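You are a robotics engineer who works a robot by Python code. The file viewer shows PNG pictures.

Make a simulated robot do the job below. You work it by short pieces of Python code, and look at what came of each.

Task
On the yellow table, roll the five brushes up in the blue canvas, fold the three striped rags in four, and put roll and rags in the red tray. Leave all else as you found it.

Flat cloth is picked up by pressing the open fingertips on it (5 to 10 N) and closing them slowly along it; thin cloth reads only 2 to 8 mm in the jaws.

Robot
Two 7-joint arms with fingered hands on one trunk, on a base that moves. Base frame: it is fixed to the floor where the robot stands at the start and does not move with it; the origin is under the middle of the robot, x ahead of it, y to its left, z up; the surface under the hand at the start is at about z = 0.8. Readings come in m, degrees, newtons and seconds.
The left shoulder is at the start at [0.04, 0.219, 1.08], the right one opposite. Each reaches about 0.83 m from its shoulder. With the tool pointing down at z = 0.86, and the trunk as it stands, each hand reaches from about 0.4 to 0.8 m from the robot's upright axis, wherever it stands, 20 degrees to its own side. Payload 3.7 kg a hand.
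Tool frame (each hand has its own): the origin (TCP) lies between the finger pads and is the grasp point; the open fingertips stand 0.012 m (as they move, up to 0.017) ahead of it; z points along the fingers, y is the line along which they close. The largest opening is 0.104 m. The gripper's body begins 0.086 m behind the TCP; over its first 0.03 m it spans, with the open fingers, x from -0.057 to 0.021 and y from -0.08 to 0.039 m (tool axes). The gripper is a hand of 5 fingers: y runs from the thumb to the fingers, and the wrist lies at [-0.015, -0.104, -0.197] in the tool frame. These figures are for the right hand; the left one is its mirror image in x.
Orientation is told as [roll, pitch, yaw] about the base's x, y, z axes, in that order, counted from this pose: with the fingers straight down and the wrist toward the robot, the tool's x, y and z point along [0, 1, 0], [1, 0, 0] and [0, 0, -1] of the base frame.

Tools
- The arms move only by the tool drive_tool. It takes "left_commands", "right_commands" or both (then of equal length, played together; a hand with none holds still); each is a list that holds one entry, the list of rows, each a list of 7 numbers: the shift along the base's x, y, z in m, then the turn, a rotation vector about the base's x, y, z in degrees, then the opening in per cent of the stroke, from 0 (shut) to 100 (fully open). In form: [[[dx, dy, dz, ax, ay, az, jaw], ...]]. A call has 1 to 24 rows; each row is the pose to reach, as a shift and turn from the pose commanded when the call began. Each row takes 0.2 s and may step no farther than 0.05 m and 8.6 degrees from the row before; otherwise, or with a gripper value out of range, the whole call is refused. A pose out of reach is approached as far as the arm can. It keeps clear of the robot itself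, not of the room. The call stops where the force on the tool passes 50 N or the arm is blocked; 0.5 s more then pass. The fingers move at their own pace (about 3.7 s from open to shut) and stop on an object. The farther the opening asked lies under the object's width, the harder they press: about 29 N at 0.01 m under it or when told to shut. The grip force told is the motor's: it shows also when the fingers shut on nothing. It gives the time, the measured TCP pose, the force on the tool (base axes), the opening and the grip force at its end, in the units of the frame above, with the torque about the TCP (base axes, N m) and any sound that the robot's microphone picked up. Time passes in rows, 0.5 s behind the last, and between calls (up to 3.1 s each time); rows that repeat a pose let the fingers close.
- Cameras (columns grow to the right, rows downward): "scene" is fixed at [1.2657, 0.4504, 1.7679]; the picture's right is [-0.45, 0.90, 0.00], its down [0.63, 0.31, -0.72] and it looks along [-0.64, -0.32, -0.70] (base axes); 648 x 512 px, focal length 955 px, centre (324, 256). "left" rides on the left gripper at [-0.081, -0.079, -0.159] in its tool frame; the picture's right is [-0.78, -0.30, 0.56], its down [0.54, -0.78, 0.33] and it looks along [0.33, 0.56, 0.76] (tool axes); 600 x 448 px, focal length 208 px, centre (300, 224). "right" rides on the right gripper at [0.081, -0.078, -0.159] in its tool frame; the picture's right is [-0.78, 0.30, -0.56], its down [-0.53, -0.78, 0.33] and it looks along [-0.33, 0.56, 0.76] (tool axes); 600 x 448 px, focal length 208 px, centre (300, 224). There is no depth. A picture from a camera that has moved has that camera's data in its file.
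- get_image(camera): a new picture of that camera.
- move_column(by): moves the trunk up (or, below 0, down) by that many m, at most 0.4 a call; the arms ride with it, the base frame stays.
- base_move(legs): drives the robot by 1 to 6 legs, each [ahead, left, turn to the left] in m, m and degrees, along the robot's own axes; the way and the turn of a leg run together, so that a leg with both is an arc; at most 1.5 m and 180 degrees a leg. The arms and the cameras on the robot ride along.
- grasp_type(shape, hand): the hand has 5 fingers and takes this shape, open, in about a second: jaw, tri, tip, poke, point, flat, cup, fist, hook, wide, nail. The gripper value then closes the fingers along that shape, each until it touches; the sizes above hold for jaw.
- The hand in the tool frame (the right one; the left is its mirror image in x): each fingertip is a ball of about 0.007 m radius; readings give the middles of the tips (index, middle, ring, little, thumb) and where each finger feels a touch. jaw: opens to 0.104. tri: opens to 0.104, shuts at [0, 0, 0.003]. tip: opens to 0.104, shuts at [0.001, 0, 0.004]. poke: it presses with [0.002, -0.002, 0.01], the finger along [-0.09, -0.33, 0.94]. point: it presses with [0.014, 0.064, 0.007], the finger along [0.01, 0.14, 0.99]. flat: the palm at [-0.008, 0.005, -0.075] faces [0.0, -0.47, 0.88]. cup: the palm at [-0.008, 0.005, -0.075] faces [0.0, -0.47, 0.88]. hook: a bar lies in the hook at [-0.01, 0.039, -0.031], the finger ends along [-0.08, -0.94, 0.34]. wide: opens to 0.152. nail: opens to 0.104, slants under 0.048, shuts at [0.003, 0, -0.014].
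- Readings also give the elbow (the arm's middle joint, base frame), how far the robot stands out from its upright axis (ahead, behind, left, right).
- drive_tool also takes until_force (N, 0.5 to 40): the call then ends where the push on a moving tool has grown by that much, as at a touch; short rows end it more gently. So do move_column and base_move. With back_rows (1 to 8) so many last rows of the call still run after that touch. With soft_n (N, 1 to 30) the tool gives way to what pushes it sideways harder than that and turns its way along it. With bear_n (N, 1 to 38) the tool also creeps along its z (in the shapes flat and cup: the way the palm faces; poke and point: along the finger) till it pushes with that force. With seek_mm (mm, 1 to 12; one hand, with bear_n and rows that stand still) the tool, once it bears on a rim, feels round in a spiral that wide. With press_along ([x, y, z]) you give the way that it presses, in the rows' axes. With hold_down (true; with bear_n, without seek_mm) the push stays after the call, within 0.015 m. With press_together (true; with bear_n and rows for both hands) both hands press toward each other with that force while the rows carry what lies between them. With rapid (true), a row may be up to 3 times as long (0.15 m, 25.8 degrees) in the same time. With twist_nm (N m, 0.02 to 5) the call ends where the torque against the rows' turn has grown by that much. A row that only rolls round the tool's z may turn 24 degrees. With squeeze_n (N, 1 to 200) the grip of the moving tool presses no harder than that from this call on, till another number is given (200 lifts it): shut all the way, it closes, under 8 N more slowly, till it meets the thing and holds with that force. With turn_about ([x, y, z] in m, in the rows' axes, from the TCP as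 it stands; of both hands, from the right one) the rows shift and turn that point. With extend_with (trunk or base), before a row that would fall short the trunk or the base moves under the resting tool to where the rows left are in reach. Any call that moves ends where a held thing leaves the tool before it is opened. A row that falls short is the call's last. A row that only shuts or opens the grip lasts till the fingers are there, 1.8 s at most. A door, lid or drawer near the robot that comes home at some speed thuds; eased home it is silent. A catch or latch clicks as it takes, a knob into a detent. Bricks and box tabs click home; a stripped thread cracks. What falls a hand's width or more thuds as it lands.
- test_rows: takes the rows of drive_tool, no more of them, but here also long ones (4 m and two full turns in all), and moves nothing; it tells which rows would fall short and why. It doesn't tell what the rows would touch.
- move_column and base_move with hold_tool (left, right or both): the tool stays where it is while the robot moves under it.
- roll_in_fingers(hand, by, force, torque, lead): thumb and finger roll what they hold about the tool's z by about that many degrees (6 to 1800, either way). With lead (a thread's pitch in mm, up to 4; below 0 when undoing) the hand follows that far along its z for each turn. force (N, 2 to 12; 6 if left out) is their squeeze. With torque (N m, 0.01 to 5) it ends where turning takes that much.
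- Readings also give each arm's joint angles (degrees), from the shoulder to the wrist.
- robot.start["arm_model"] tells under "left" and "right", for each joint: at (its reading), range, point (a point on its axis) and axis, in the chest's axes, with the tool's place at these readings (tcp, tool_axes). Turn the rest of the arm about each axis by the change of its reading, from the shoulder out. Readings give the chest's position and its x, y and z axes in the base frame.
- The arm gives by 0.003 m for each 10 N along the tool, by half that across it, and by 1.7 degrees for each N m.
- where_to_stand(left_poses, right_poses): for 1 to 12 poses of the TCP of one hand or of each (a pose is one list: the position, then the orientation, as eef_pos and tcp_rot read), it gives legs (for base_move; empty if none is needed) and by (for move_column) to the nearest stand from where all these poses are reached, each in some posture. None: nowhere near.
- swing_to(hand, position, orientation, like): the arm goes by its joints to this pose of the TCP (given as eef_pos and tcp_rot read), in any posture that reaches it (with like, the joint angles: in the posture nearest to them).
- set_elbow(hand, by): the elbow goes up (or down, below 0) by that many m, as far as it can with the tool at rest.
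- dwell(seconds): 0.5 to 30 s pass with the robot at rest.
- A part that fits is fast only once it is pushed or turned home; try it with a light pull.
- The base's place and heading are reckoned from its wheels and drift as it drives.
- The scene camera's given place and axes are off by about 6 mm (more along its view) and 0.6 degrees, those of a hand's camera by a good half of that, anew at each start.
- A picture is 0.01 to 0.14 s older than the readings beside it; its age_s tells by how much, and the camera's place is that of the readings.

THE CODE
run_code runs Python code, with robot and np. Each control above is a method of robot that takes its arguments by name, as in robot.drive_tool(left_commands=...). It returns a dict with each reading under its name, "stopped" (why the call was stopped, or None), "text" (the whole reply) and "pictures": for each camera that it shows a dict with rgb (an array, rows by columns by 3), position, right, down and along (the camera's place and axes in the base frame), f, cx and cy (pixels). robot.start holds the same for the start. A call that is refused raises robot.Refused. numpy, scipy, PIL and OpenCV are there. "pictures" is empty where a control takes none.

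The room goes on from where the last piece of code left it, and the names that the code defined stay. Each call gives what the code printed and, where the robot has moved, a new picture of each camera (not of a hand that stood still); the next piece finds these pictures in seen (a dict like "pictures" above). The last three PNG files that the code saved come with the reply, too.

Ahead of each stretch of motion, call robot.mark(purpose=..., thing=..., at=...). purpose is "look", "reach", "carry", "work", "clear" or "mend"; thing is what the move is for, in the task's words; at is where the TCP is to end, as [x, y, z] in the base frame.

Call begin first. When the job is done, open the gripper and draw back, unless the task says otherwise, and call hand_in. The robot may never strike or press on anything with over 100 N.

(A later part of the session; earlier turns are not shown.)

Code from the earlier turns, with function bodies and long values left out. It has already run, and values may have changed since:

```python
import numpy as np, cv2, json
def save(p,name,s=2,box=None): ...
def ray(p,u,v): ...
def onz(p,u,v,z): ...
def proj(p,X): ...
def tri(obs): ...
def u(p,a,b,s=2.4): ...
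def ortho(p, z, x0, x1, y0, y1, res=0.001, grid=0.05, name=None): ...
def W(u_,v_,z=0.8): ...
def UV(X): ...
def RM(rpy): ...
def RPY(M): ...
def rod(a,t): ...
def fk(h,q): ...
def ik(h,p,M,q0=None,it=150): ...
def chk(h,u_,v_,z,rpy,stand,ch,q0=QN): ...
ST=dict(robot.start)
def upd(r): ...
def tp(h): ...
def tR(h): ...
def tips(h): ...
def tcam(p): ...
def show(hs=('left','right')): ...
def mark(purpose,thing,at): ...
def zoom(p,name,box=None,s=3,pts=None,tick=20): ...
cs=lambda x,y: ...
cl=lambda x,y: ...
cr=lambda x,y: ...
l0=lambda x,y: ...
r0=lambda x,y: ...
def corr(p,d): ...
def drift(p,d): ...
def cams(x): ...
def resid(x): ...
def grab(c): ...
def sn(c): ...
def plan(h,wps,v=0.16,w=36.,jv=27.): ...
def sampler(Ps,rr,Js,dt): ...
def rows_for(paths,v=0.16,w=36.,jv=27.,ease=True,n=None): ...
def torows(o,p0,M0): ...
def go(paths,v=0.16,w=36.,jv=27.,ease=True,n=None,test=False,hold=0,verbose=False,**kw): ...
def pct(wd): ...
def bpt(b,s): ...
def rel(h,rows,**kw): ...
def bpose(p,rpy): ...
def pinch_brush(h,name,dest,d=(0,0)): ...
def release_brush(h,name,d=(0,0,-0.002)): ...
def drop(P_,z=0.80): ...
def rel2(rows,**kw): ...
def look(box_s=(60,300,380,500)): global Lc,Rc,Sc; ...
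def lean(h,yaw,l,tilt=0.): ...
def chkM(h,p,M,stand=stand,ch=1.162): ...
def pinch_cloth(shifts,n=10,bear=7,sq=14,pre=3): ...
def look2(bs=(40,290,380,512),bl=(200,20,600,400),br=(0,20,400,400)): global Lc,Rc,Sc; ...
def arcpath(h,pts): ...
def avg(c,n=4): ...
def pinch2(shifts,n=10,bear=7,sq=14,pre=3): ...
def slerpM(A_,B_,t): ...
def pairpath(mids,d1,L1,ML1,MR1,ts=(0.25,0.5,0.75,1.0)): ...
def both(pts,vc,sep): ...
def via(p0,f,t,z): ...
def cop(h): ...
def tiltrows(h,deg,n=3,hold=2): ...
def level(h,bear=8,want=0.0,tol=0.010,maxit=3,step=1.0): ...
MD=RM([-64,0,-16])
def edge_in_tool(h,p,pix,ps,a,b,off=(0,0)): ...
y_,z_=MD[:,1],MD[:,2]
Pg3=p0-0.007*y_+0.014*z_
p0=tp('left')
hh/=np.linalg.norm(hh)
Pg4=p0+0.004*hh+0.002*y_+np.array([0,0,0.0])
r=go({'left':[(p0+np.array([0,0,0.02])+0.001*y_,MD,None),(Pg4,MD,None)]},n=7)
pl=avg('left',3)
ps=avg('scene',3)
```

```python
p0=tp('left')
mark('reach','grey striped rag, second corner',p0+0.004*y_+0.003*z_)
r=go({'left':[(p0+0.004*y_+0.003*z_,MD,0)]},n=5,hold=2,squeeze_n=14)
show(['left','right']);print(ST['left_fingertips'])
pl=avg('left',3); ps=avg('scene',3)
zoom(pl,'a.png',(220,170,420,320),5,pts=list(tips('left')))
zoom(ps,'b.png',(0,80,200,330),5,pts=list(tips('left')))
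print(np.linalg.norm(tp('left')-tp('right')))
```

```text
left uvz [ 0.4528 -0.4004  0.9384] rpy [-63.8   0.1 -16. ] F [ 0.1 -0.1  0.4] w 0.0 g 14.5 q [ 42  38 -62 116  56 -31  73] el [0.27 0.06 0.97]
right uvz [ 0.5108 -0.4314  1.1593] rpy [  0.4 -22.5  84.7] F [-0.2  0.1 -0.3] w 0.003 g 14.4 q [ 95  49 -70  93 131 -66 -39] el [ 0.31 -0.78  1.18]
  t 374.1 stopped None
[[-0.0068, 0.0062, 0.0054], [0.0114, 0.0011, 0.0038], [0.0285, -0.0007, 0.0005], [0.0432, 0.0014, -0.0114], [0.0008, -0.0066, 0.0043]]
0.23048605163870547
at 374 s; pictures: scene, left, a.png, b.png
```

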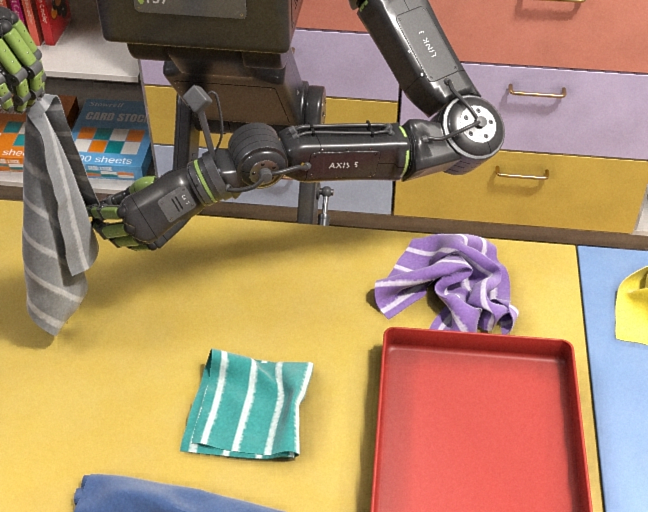

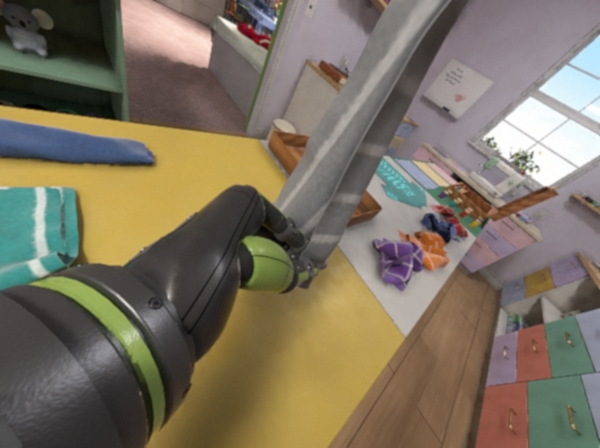

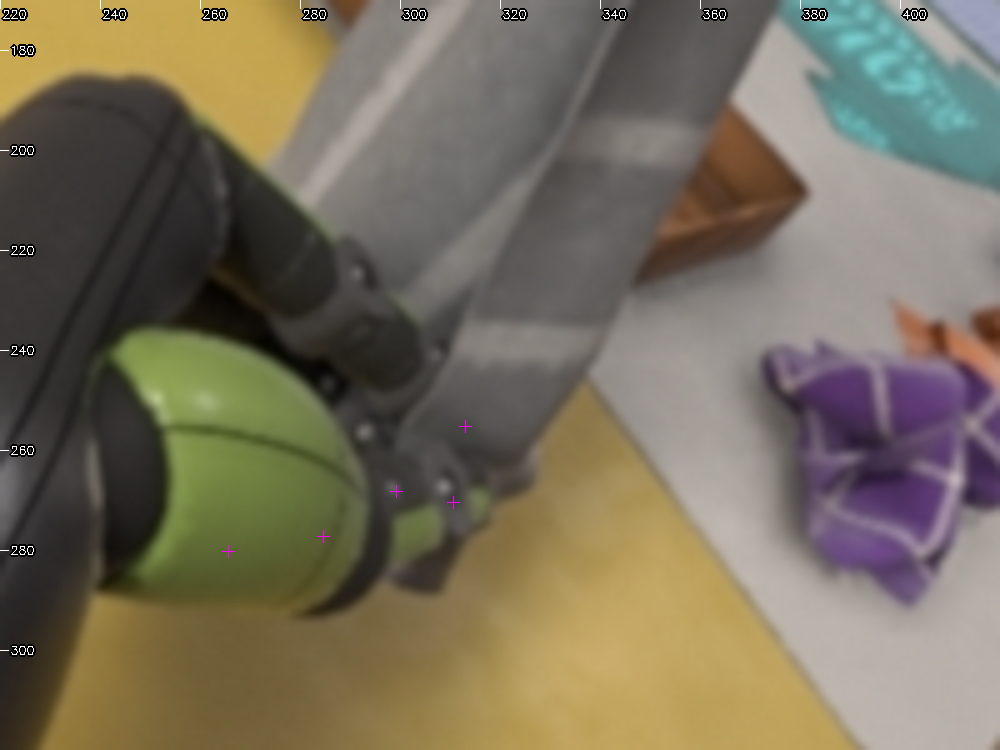

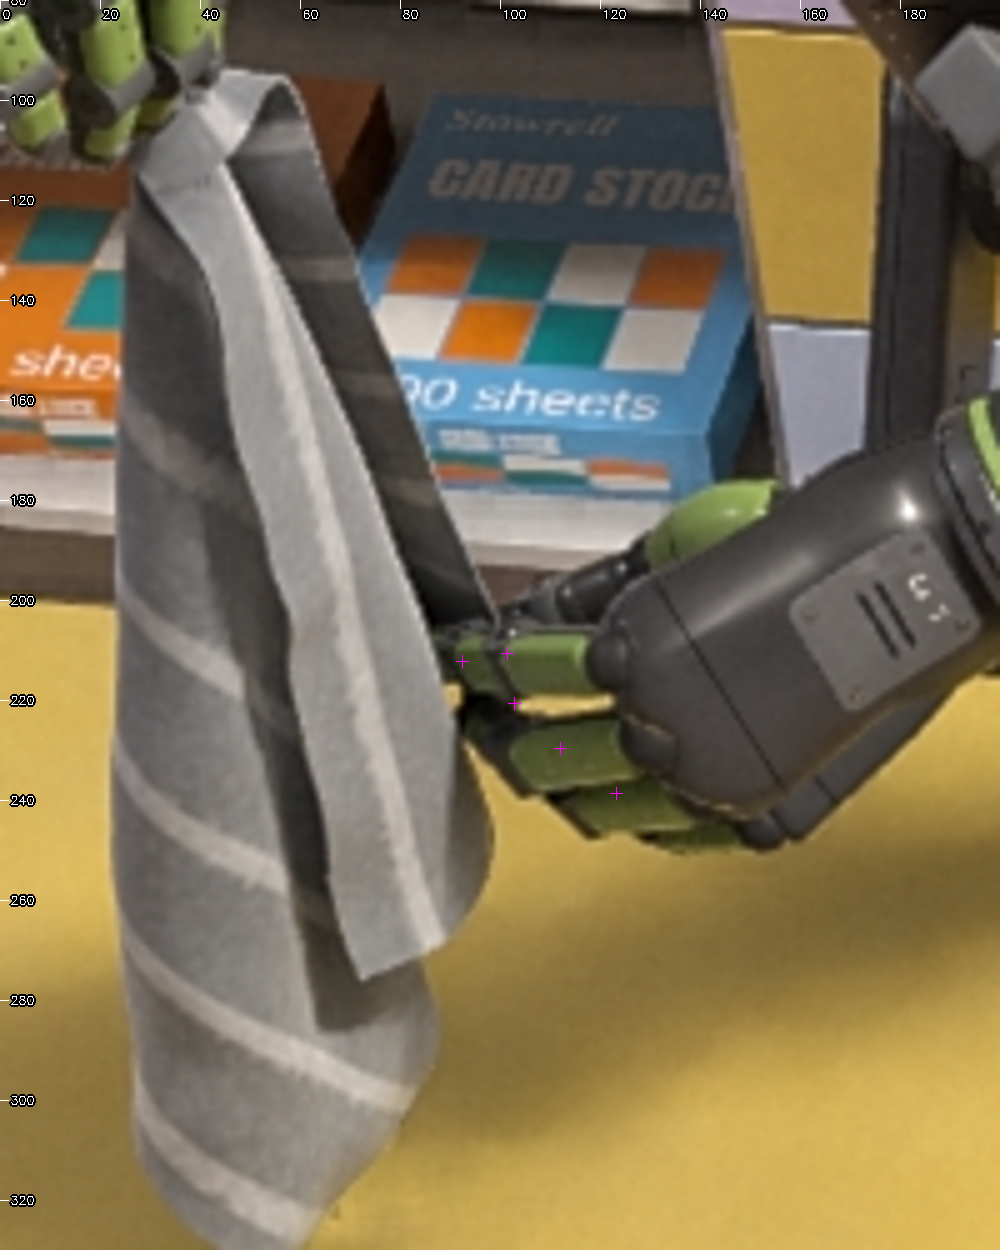

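```python
vc=-0.41
P=pairpath([(0.51,-0.414,1.08),(0.55,-0.412,1.10),(0.59,-0.41,1.105),(0.625,vc,1.10)],(0,-1,0),0.229,lean('left',-12,18),lean('right',12,18))
r=go(P,test=True)
if 'every row' in r['text']:
    mark('work','grey striped rag: spread it between the hands',(0.625,vc,1.10))
    r=go(P,v=0.14)
    show(['left','right']);print(ST['left_fingertips'],ST['right_fingertips'])
    pl=avg('left',2);pr=avg('right',2); ps=avg('scene',2)
    zoom(pl,'a.png',(150,100,550,400),2.5)
    zoom(pr,'b.png',(50,100,450,400),2.5)
    zoom(ps,'c.png',(0,80,300,512),2.5)
```

```text
12 rows: every row is in reach
left fingertips at the last pose, as now bent (base frame): [[0.695, -0.077, 1.097], [0.688, -0.06, 1.097], [0.683, -0.044, 1.101], [0.679, -0.03, 1.115], [0.682, -0.071, 1.094]]
right fingertips at the last pose, as now bent (base frame): [[0.768, -0.278, 1.099], [0.775, -0.295, 1.1], [0.78, -0.309, 1.104], [0.785, -0.324, 1.117], [0.761, -0.29, 1.099]]
left uvz [ 0.6248 -0.2956  1.0995] rpy [  4.  -17.7 -12.9] F [0.1 0.3 0.5] w 0.0 g 14.4 q [ 89  26 -71 102  44 -83  56] el [0.38 0.01 1.16]
right uvz [ 0.6251 -0.5236  1.1005] rpy [ -4.  -17.3  12.8] F [0.1 0.2 0.1] w 0.003 g 14.8 q [107  51 -93 107  60 -62  52] el [ 0.29 -0.79  1.22]
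  t 377.7 stopped None
[[-0.0068, 0.0062, 0.0054], [0.0111, -0.0004, 0.0042], [0.0285, -0.0007, 0.0005], [0.0432, 0.0014, -0.0114], [0.0008, -0.0066, 0.0043]] [[0.005, 0.0104, 0.0033], [-0.0116, 0.0056, 0.0035], [-0.0275, 0.0041, -0.0007], [-0.0436, 0.0053, -0.0117], [0.0011, -0.0025, 0.0012]]
at 380 s; pictures: scene, right, left, a.png, b.png, c.png
```

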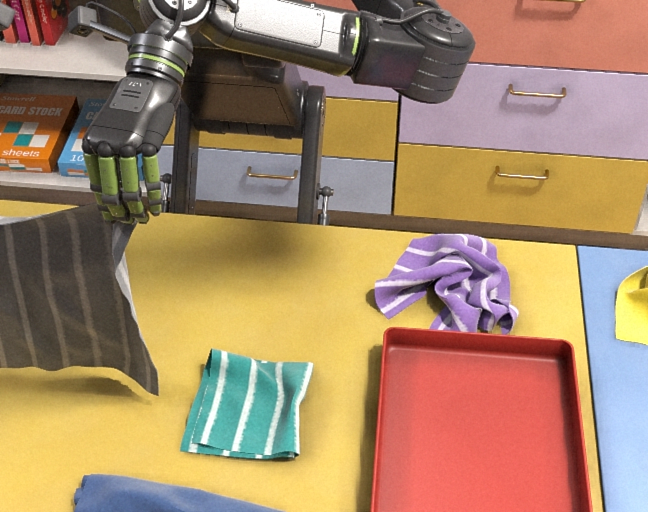

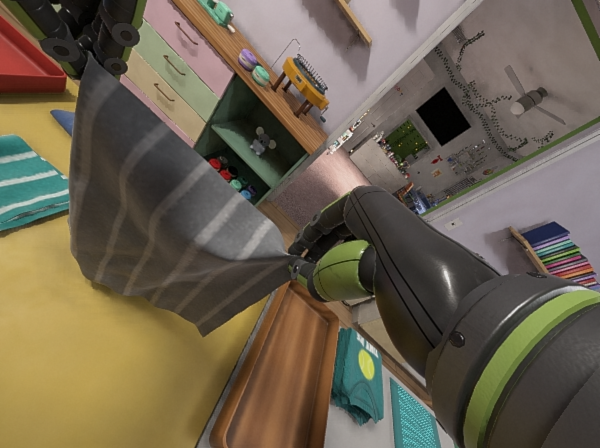

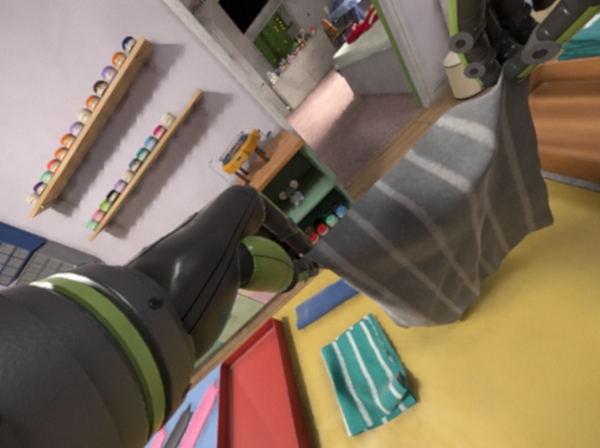

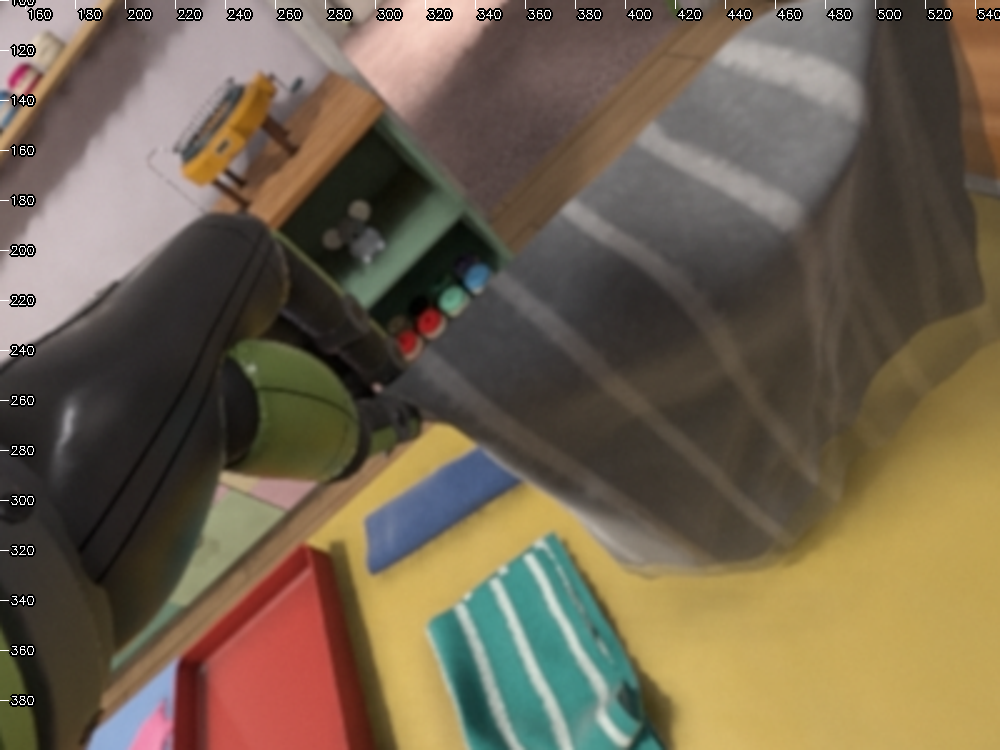

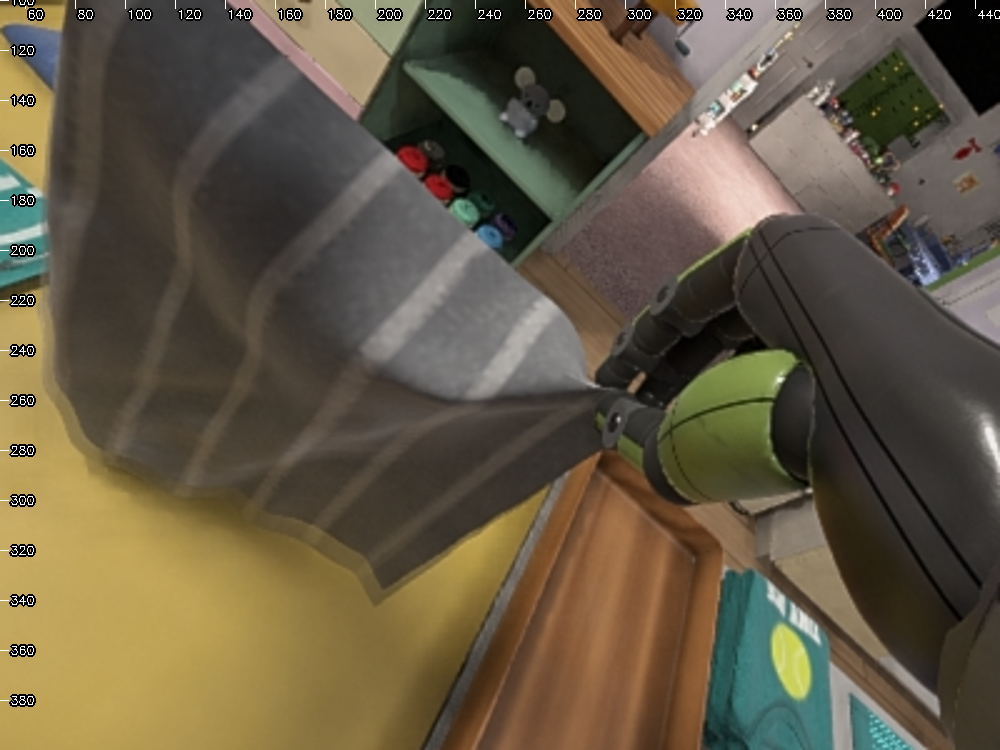

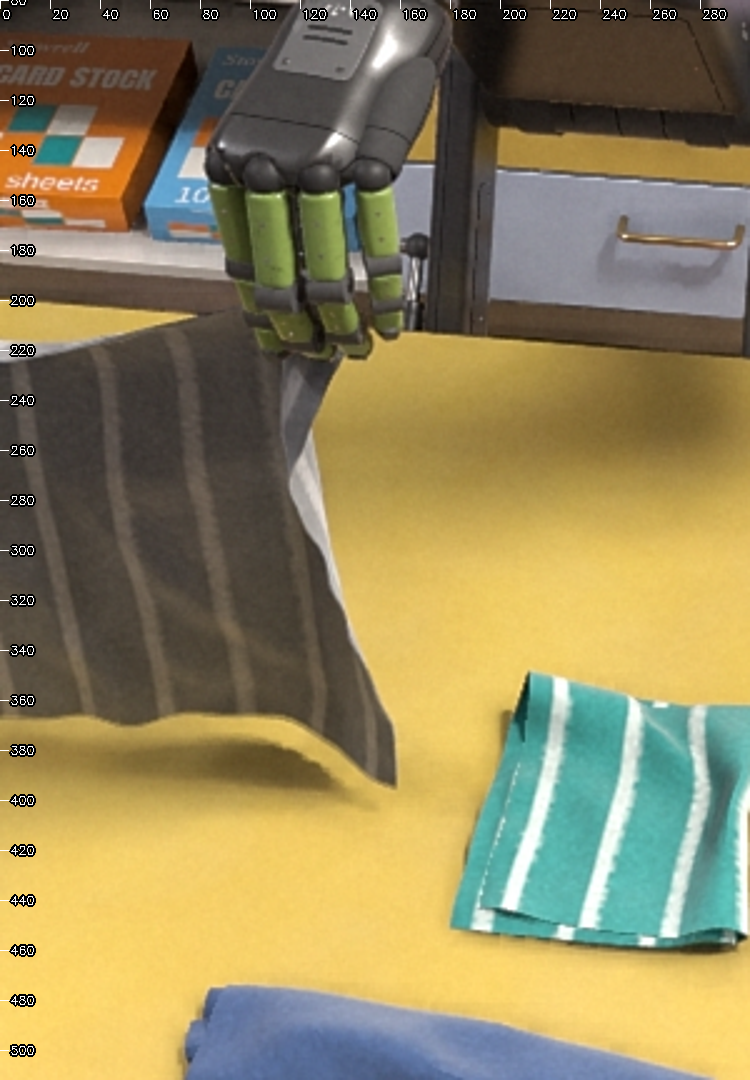

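```python
P=both([(0.63,1.095,12,16),(0.59,1.055,14,12),(0.51,0.985,20,5),(0.425,0.92,26,0)],vc,0.230)
r=go(P,test=True)
if 'every row' in r['text']:
    mark('work','grey striped rag: lay its lower half flat',(0.425,vc,0.92))
    r=go(P,v=0.12)
    show(['left','right'])
    pl=avg('left',2);pr=avg('right',2); ps=avg('scene',3)
    zoom(pl,'a.png',(200,100,600,400),2.5)
    zoom(pr,'b.png',(0,100,400,400),2.5)
    zoom(ps,'c.png',(0,150,260,450),4)
```

```text
10 rows: every row is in reach
left fingertips at the last pose, as now bent (base frame): [[0.504, -0.144, 0.916], [0.5, -0.126, 0.917], [0.501, -0.109, 0.92], [0.505, -0.095, 0.933], [0.492, -0.136, 0.917]]
right fingertips at the last pose, as now bent (base frame): [[0.578, -0.345, 0.916], [0.587, -0.36, 0.917], [0.597, -0.372, 0.92], [0.609, -0.382, 0.932], [0.572, -0.357, 0.919]]
left uvz [ 0.425  -0.2945  0.9206] rpy [ -0.1   0.3 -25.7] F [-0.3  0.3  0.3] w 0.0 g 14.3 q [ 70  37 -80 133  44 -85  67] el [0.34 0.05 1.07]
right uvz [ 0.4244 -0.5257  0.9198] rpy [ 0.1  0.3 25.8] F [-0.1  0.1  0. ] w 0.0027 g 14.1 q [  91   70 -102  138   53  -58   54] el [ 0.21 -0.85  1.16]
  t 382.9 stopped None
at 383 s; pictures: scene, right, left, a.png, b.png, c.png
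```

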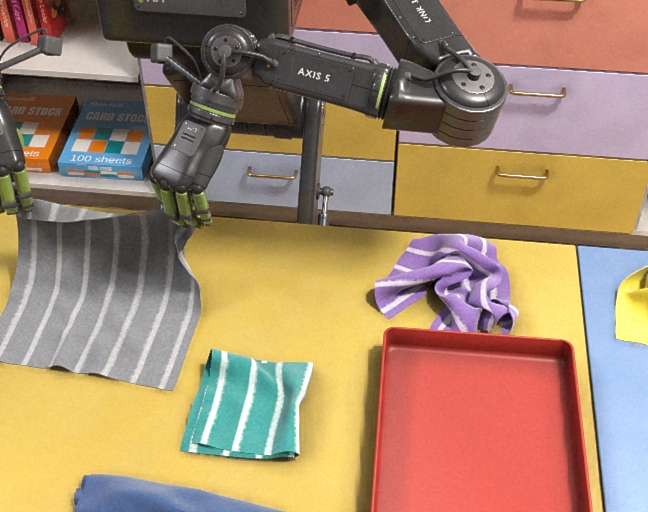

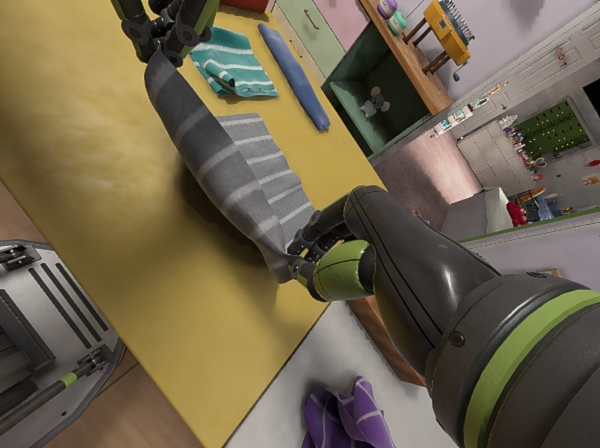

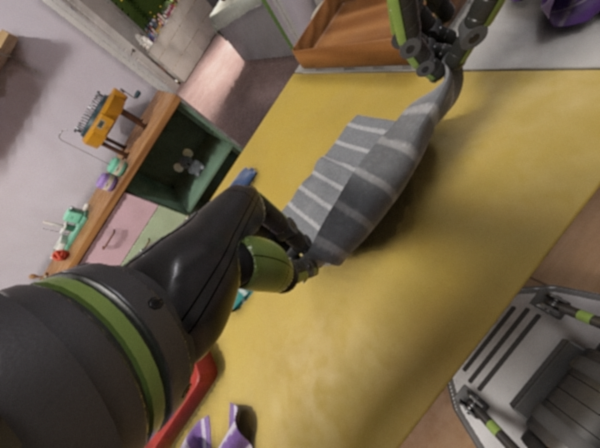

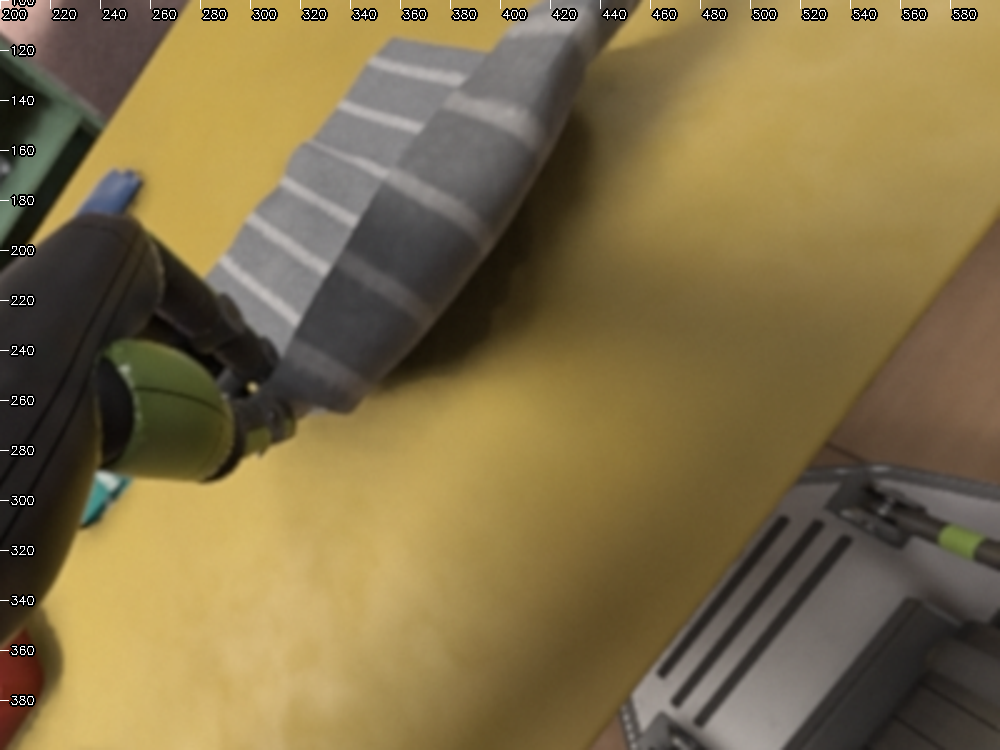

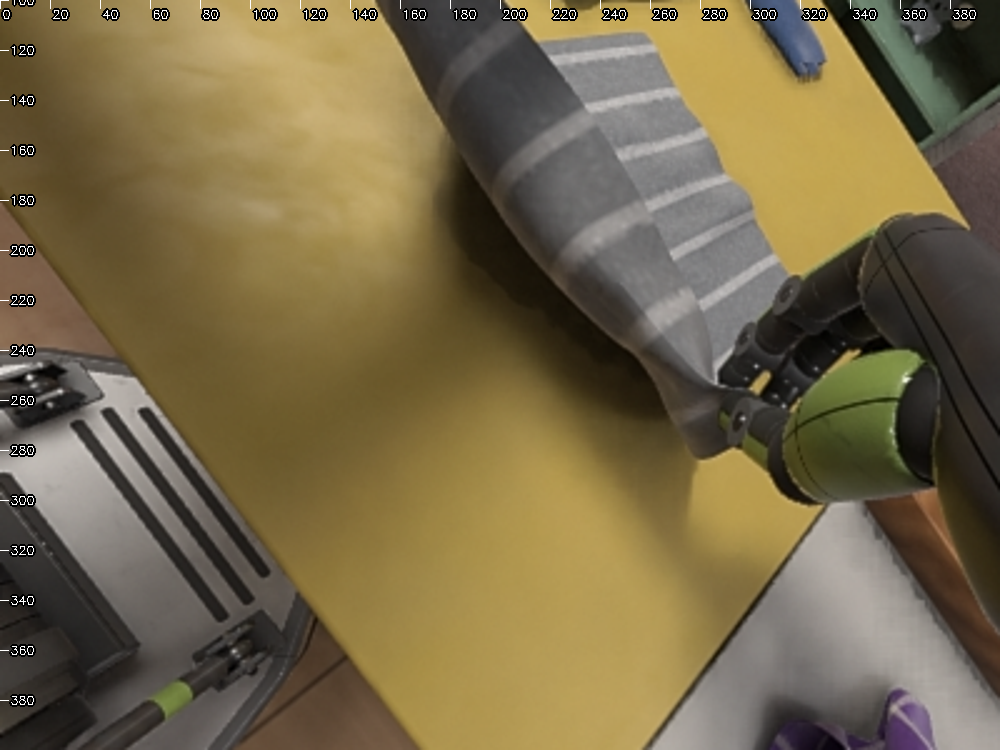

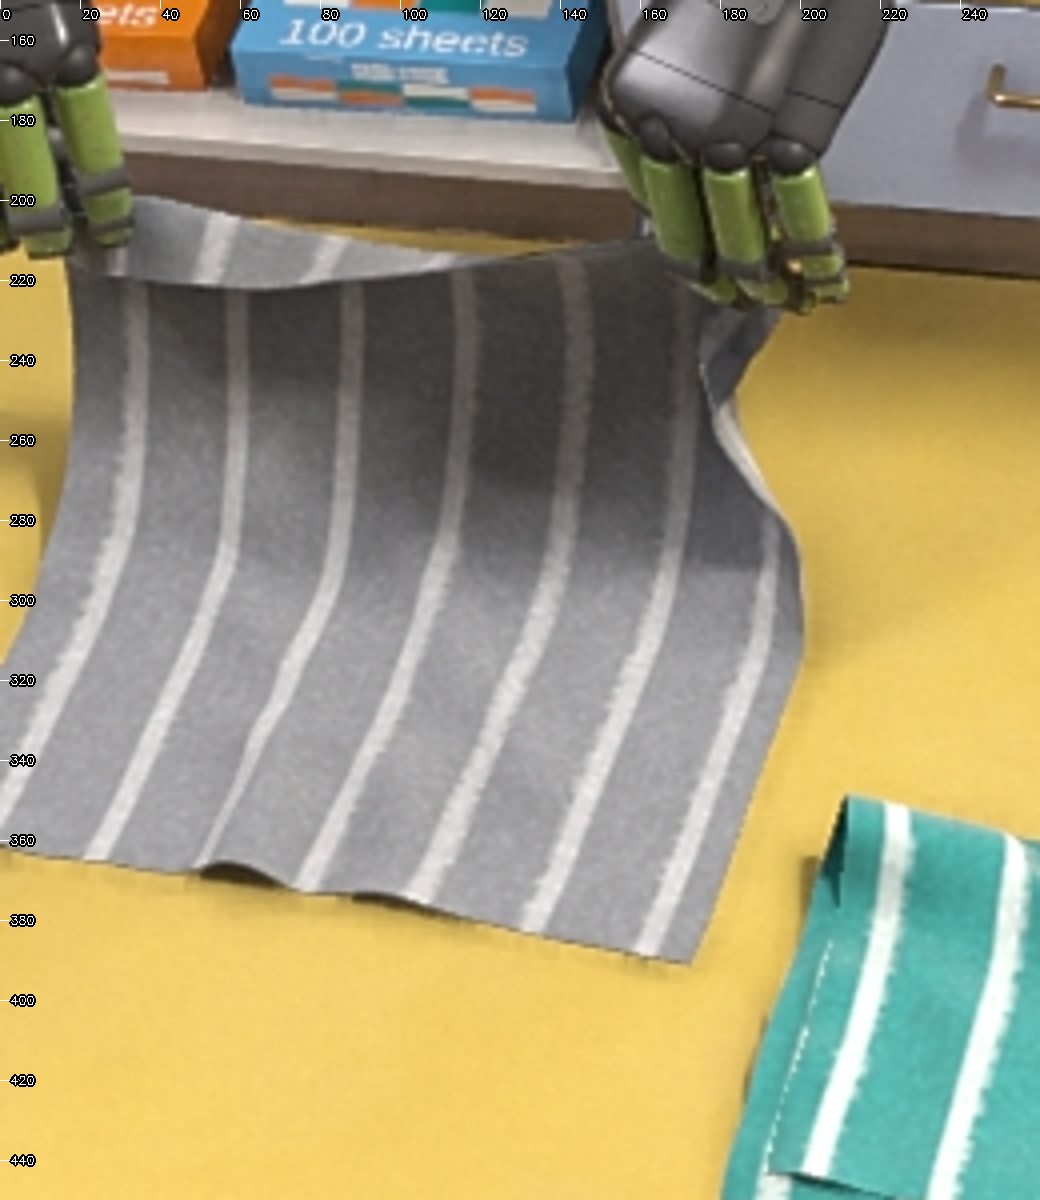

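```python
for x,y in [(173,391),(162,388.5),(133.5,383),(105.5,376),(77,372),(51,367),(24,365),(200,312),(2,313),(181,349)]:
    print((x,y),onz(ps,x,y,0.7995).round(4))
print('left cam: right corner',onz(pl,357,115,0.7995).round(4), 'stripes',[onz(pl,x,y,0.7995).round(3)[:2] for x,y in [(348,124),(335,141),(322,157),(312,171),(300,186),(288,203)]])
print('right cam: left corner',onz(pr,258,113,0.7995).round(4), 'stripes',[onz(pr,x,y,0.7995).round(3)[:2] for x,y in [(262,120),(272,137),(283,153),(292,170),(301,184),(311,203)]])
zoom(ps,'c.png',(0,170,230,260),6,pts=np.vstack([tips('left'),tips('right')]))
zoom(pl,'a.png',(370,0,520,130),6,pts=tips('right'))
zoom(pr,'b.png',(100,0,250,130),6,pts=tips('left'))
```

```text
(173, 391) [ 0.6218 -0.2781  0.7995]
(162, 388.5) [ 0.6197 -0.293   0.7995]
(133.5, 383) [ 0.6157 -0.3313  0.7995]
(105.5, 376) [ 0.6092 -0.3701  0.7995]
(77, 372) [ 0.6075 -0.4085  0.7995]
(51, 367) [ 0.6037 -0.4446  0.7995]
(24, 365) [ 0.605  -0.4805  0.7995]
(200, 312) [ 0.4846 -0.274   0.7995]
(2, 313) [ 0.5207 -0.5426  0.7995]
(181, 349) [ 0.5525 -0.2844  0.7995]
left cam: right corner [ 0.6011 -0.5395  0.7995] stripes [array([ 0.607, -0.518]), array([ 0.61 , -0.479]), array([ 0.614, -0.441]), array([ 0.615, -0.408]), array([ 0.619, -0.371]), array([ 0.62, -0.33])]
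right cam: left corner [ 0.6175 -0.2931  0.7995] stripes [array([ 0.616, -0.308]), array([ 0.613, -0.345]), array([ 0.614, -0.381]), array([ 0.608, -0.418]), array([ 0.608, -0.449]), array([ 0.601, -0.49 ])]
at 383 s; pictures: c.png, a.png, b.png
```

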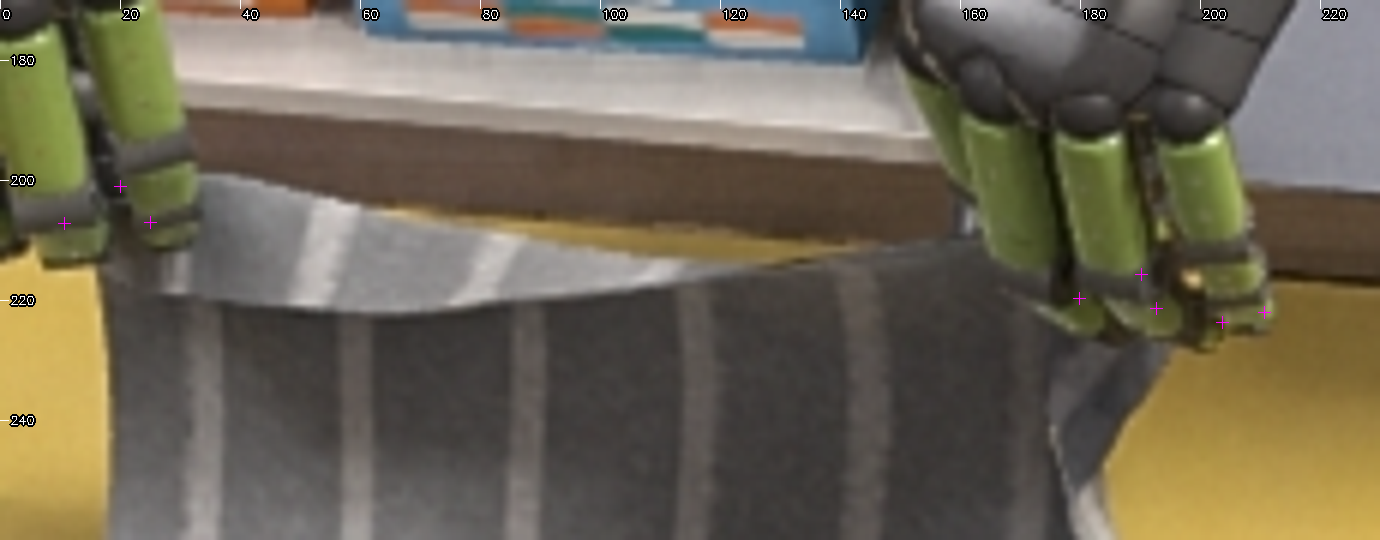

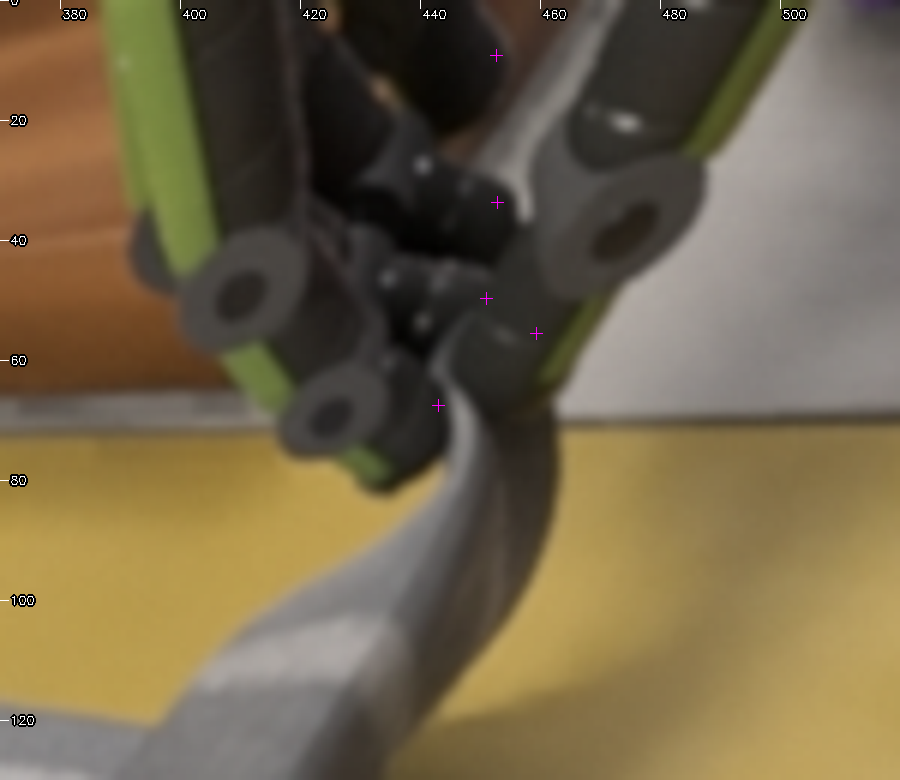

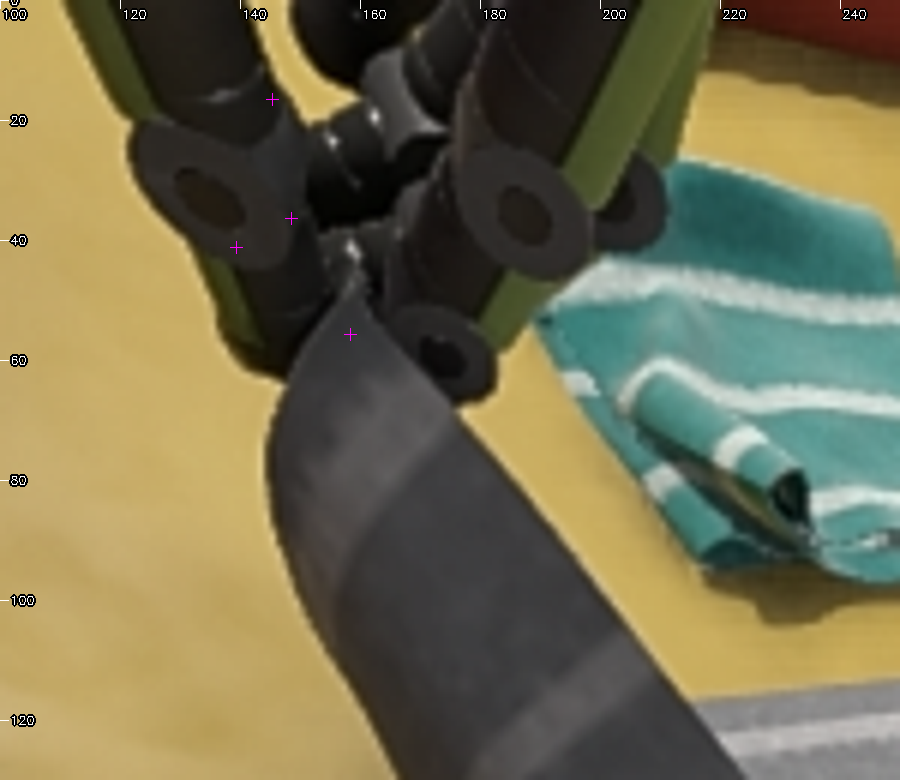

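```python
fl=(0.602,-0.291);fr=(0.561,-0.517)
P={}
for h,f,sg in [('left',fl,-1),('right',fr,1)]:
    p0=tp(h)
    P[h]=[(via(p0,f,t,z),lean(h,sg*y,l),None) for t,z,y,l in [(0.3,0.915,22,-3),(0.62,0.878,18,-7),(0.88,0.84,14,-10),(1.0,0.821,12,-12)]]
r=go(P,test=True)
if 'every row' in r['text']:
    mark('work','grey striped rag: first fold',(0.58,-0.404,0.821))
    r=go(P,v=0.11)
    show(['left','right'])
    pl=avg('left',2);pr=avg('right',2); ps=avg('scene',3)
    zoom(pl,'a.png',(200,50,600,350),2.5)
    zoom(pr,'b.png',(0,50,400,350),2.5)
    zoom(ps,'c.png',(0,200,260,450),4)
```

```text
8 rows: every row is in reach
left fingertips at the last pose, as now bent (base frame): [[0.67, -0.081, 0.815], [0.663, -0.065, 0.817], [0.66, -0.048, 0.819], [0.662, -0.032, 0.831], [0.657, -0.076, 0.819]]
right fingertips at the last pose, as now bent (base frame): [[0.705, -0.292, 0.816], [0.71, -0.31, 0.817], [0.718, -0.323, 0.82], [0.729, -0.335, 0.83], [0.697, -0.303, 0.821]]
left uvz [ 0.6026 -0.291   0.8212] rpy [ -2.5  11.6 -12.6] F [-0.4  0.1  0.3] w 0.0 g 14.1 q [ 68  22 -80  80  53 -69  48] el [ 0.37 -0.02  1.05]
right uvz [ 0.5615 -0.5163  0.8211] rpy [ 2.  11.3 12.2] F [-0.3  0.3  0.6] w 0.0027 g 13.8 q [  84   44 -105   97   63  -53   53] el [ 0.32 -0.76  1.13]
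  t 386.3 stopped None
at 386 s; pictures: scene, right, left, a.png, b.png, c.png
```

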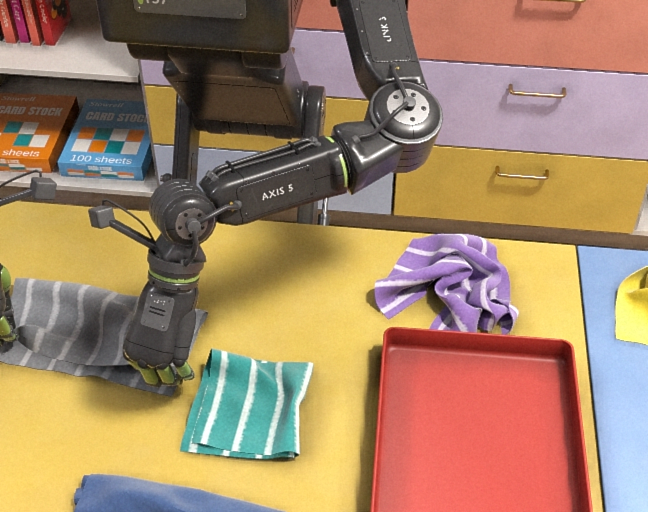

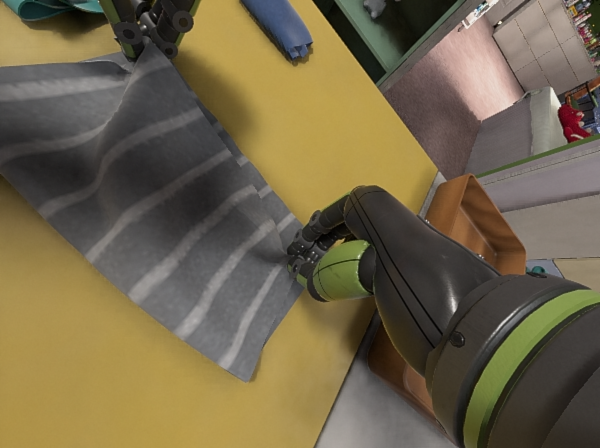

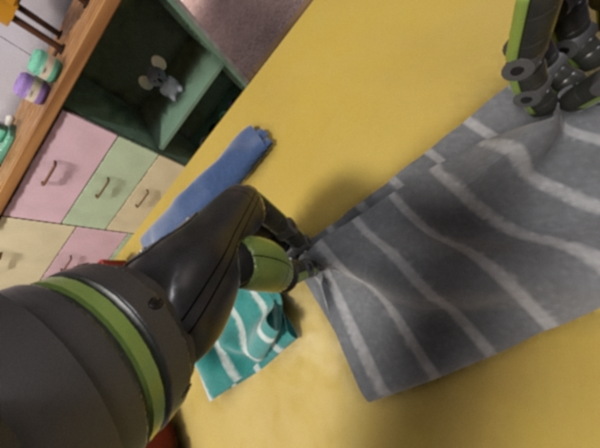

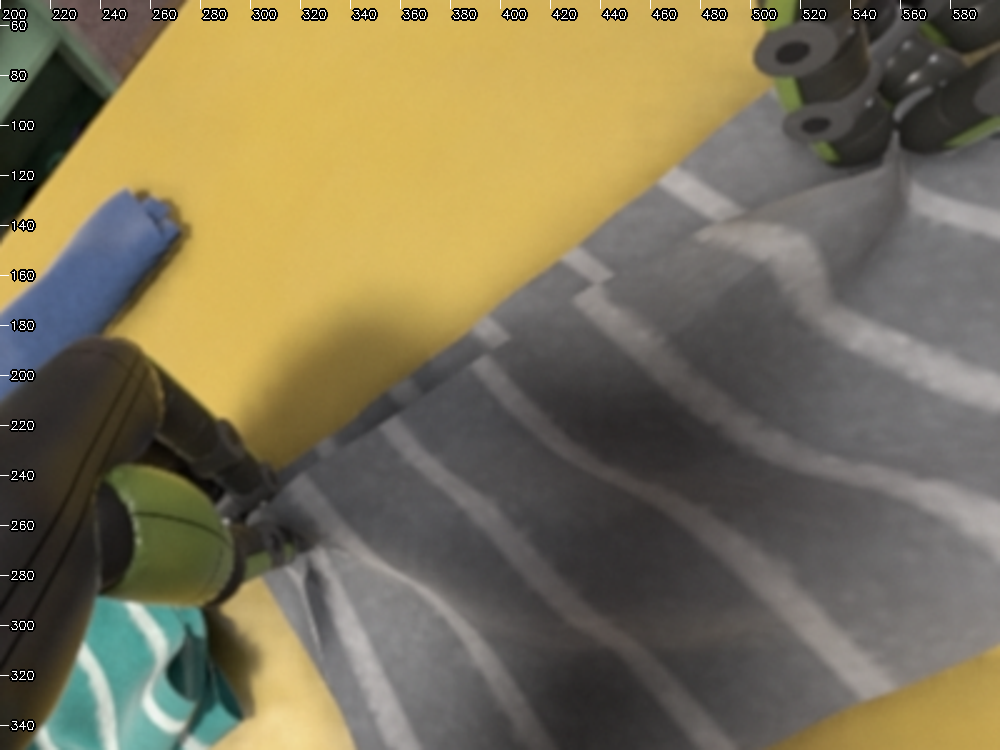

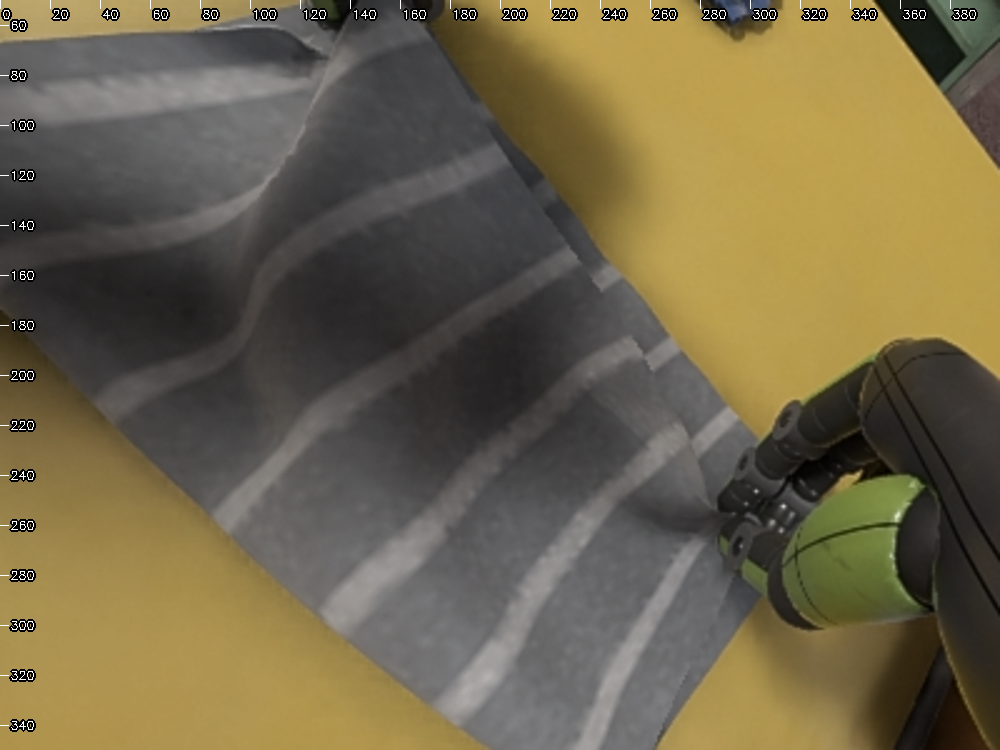

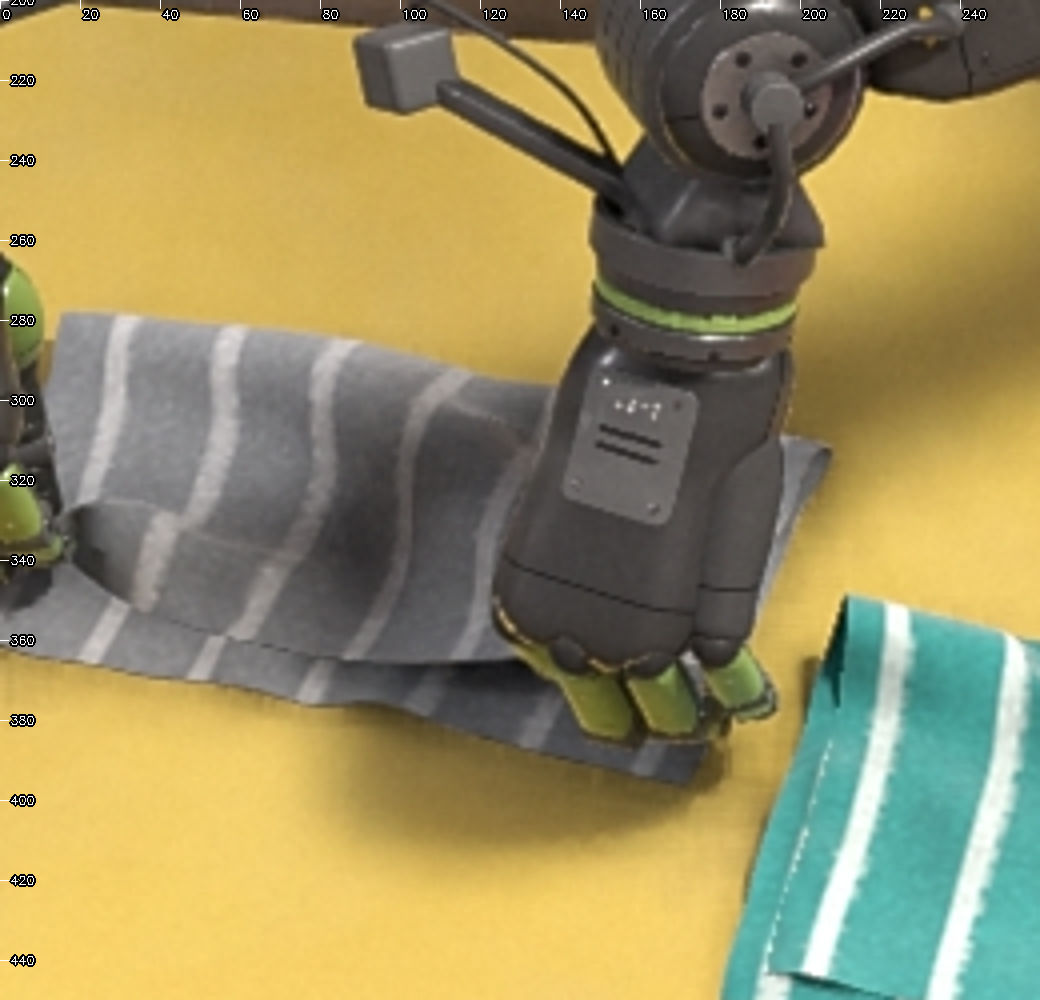

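```python
ps=avg('scene',6)
zoom(ps,'c.png',(360,220,540,345),7,tick=10)
for x,y in [(389,319),(375,281),(430,329),(517,313),(507,333),(486,332),(475,332),(416,238),(484,238),(432,284)]:
    print((x,y),onz(ps,x,y,0.802).round(3))
for x,y in [(59,359),(88,364),(51,369),(78,376),(173,395),(15,278),(207,312)]:
    print((x,y),onz(ps,x,y,0.802).round(3))
```

```text
(389, 319) [ 0.467 -0.016  0.802]
(375, 281) [ 0.398 -0.042  0.802]
(430, 329) [0.478 0.04  0.802]
(517, 313) [0.434 0.156 0.802]
(507, 333) [0.472 0.142 0.802]
(486, 332) [0.474 0.114 0.802]
(475, 332) [0.476 0.1   0.802]
(416, 238) [0.301 0.011 0.802]
(484, 238) [0.289 0.11  0.802]
(432, 284) [0.393 0.038 0.802]
(59, 359) [ 0.591 -0.437  0.802]
(88, 364) [ 0.595 -0.397  0.802]
(51, 369) [ 0.609 -0.442  0.802]
(78, 376) [ 0.616 -0.404  0.802]
(173, 395) [ 0.63  -0.276  0.802]
(15, 278) [ 0.456 -0.548  0.802]
(207, 312) [ 0.486 -0.264  0.802]
at 386 s; pictures: c.png
```

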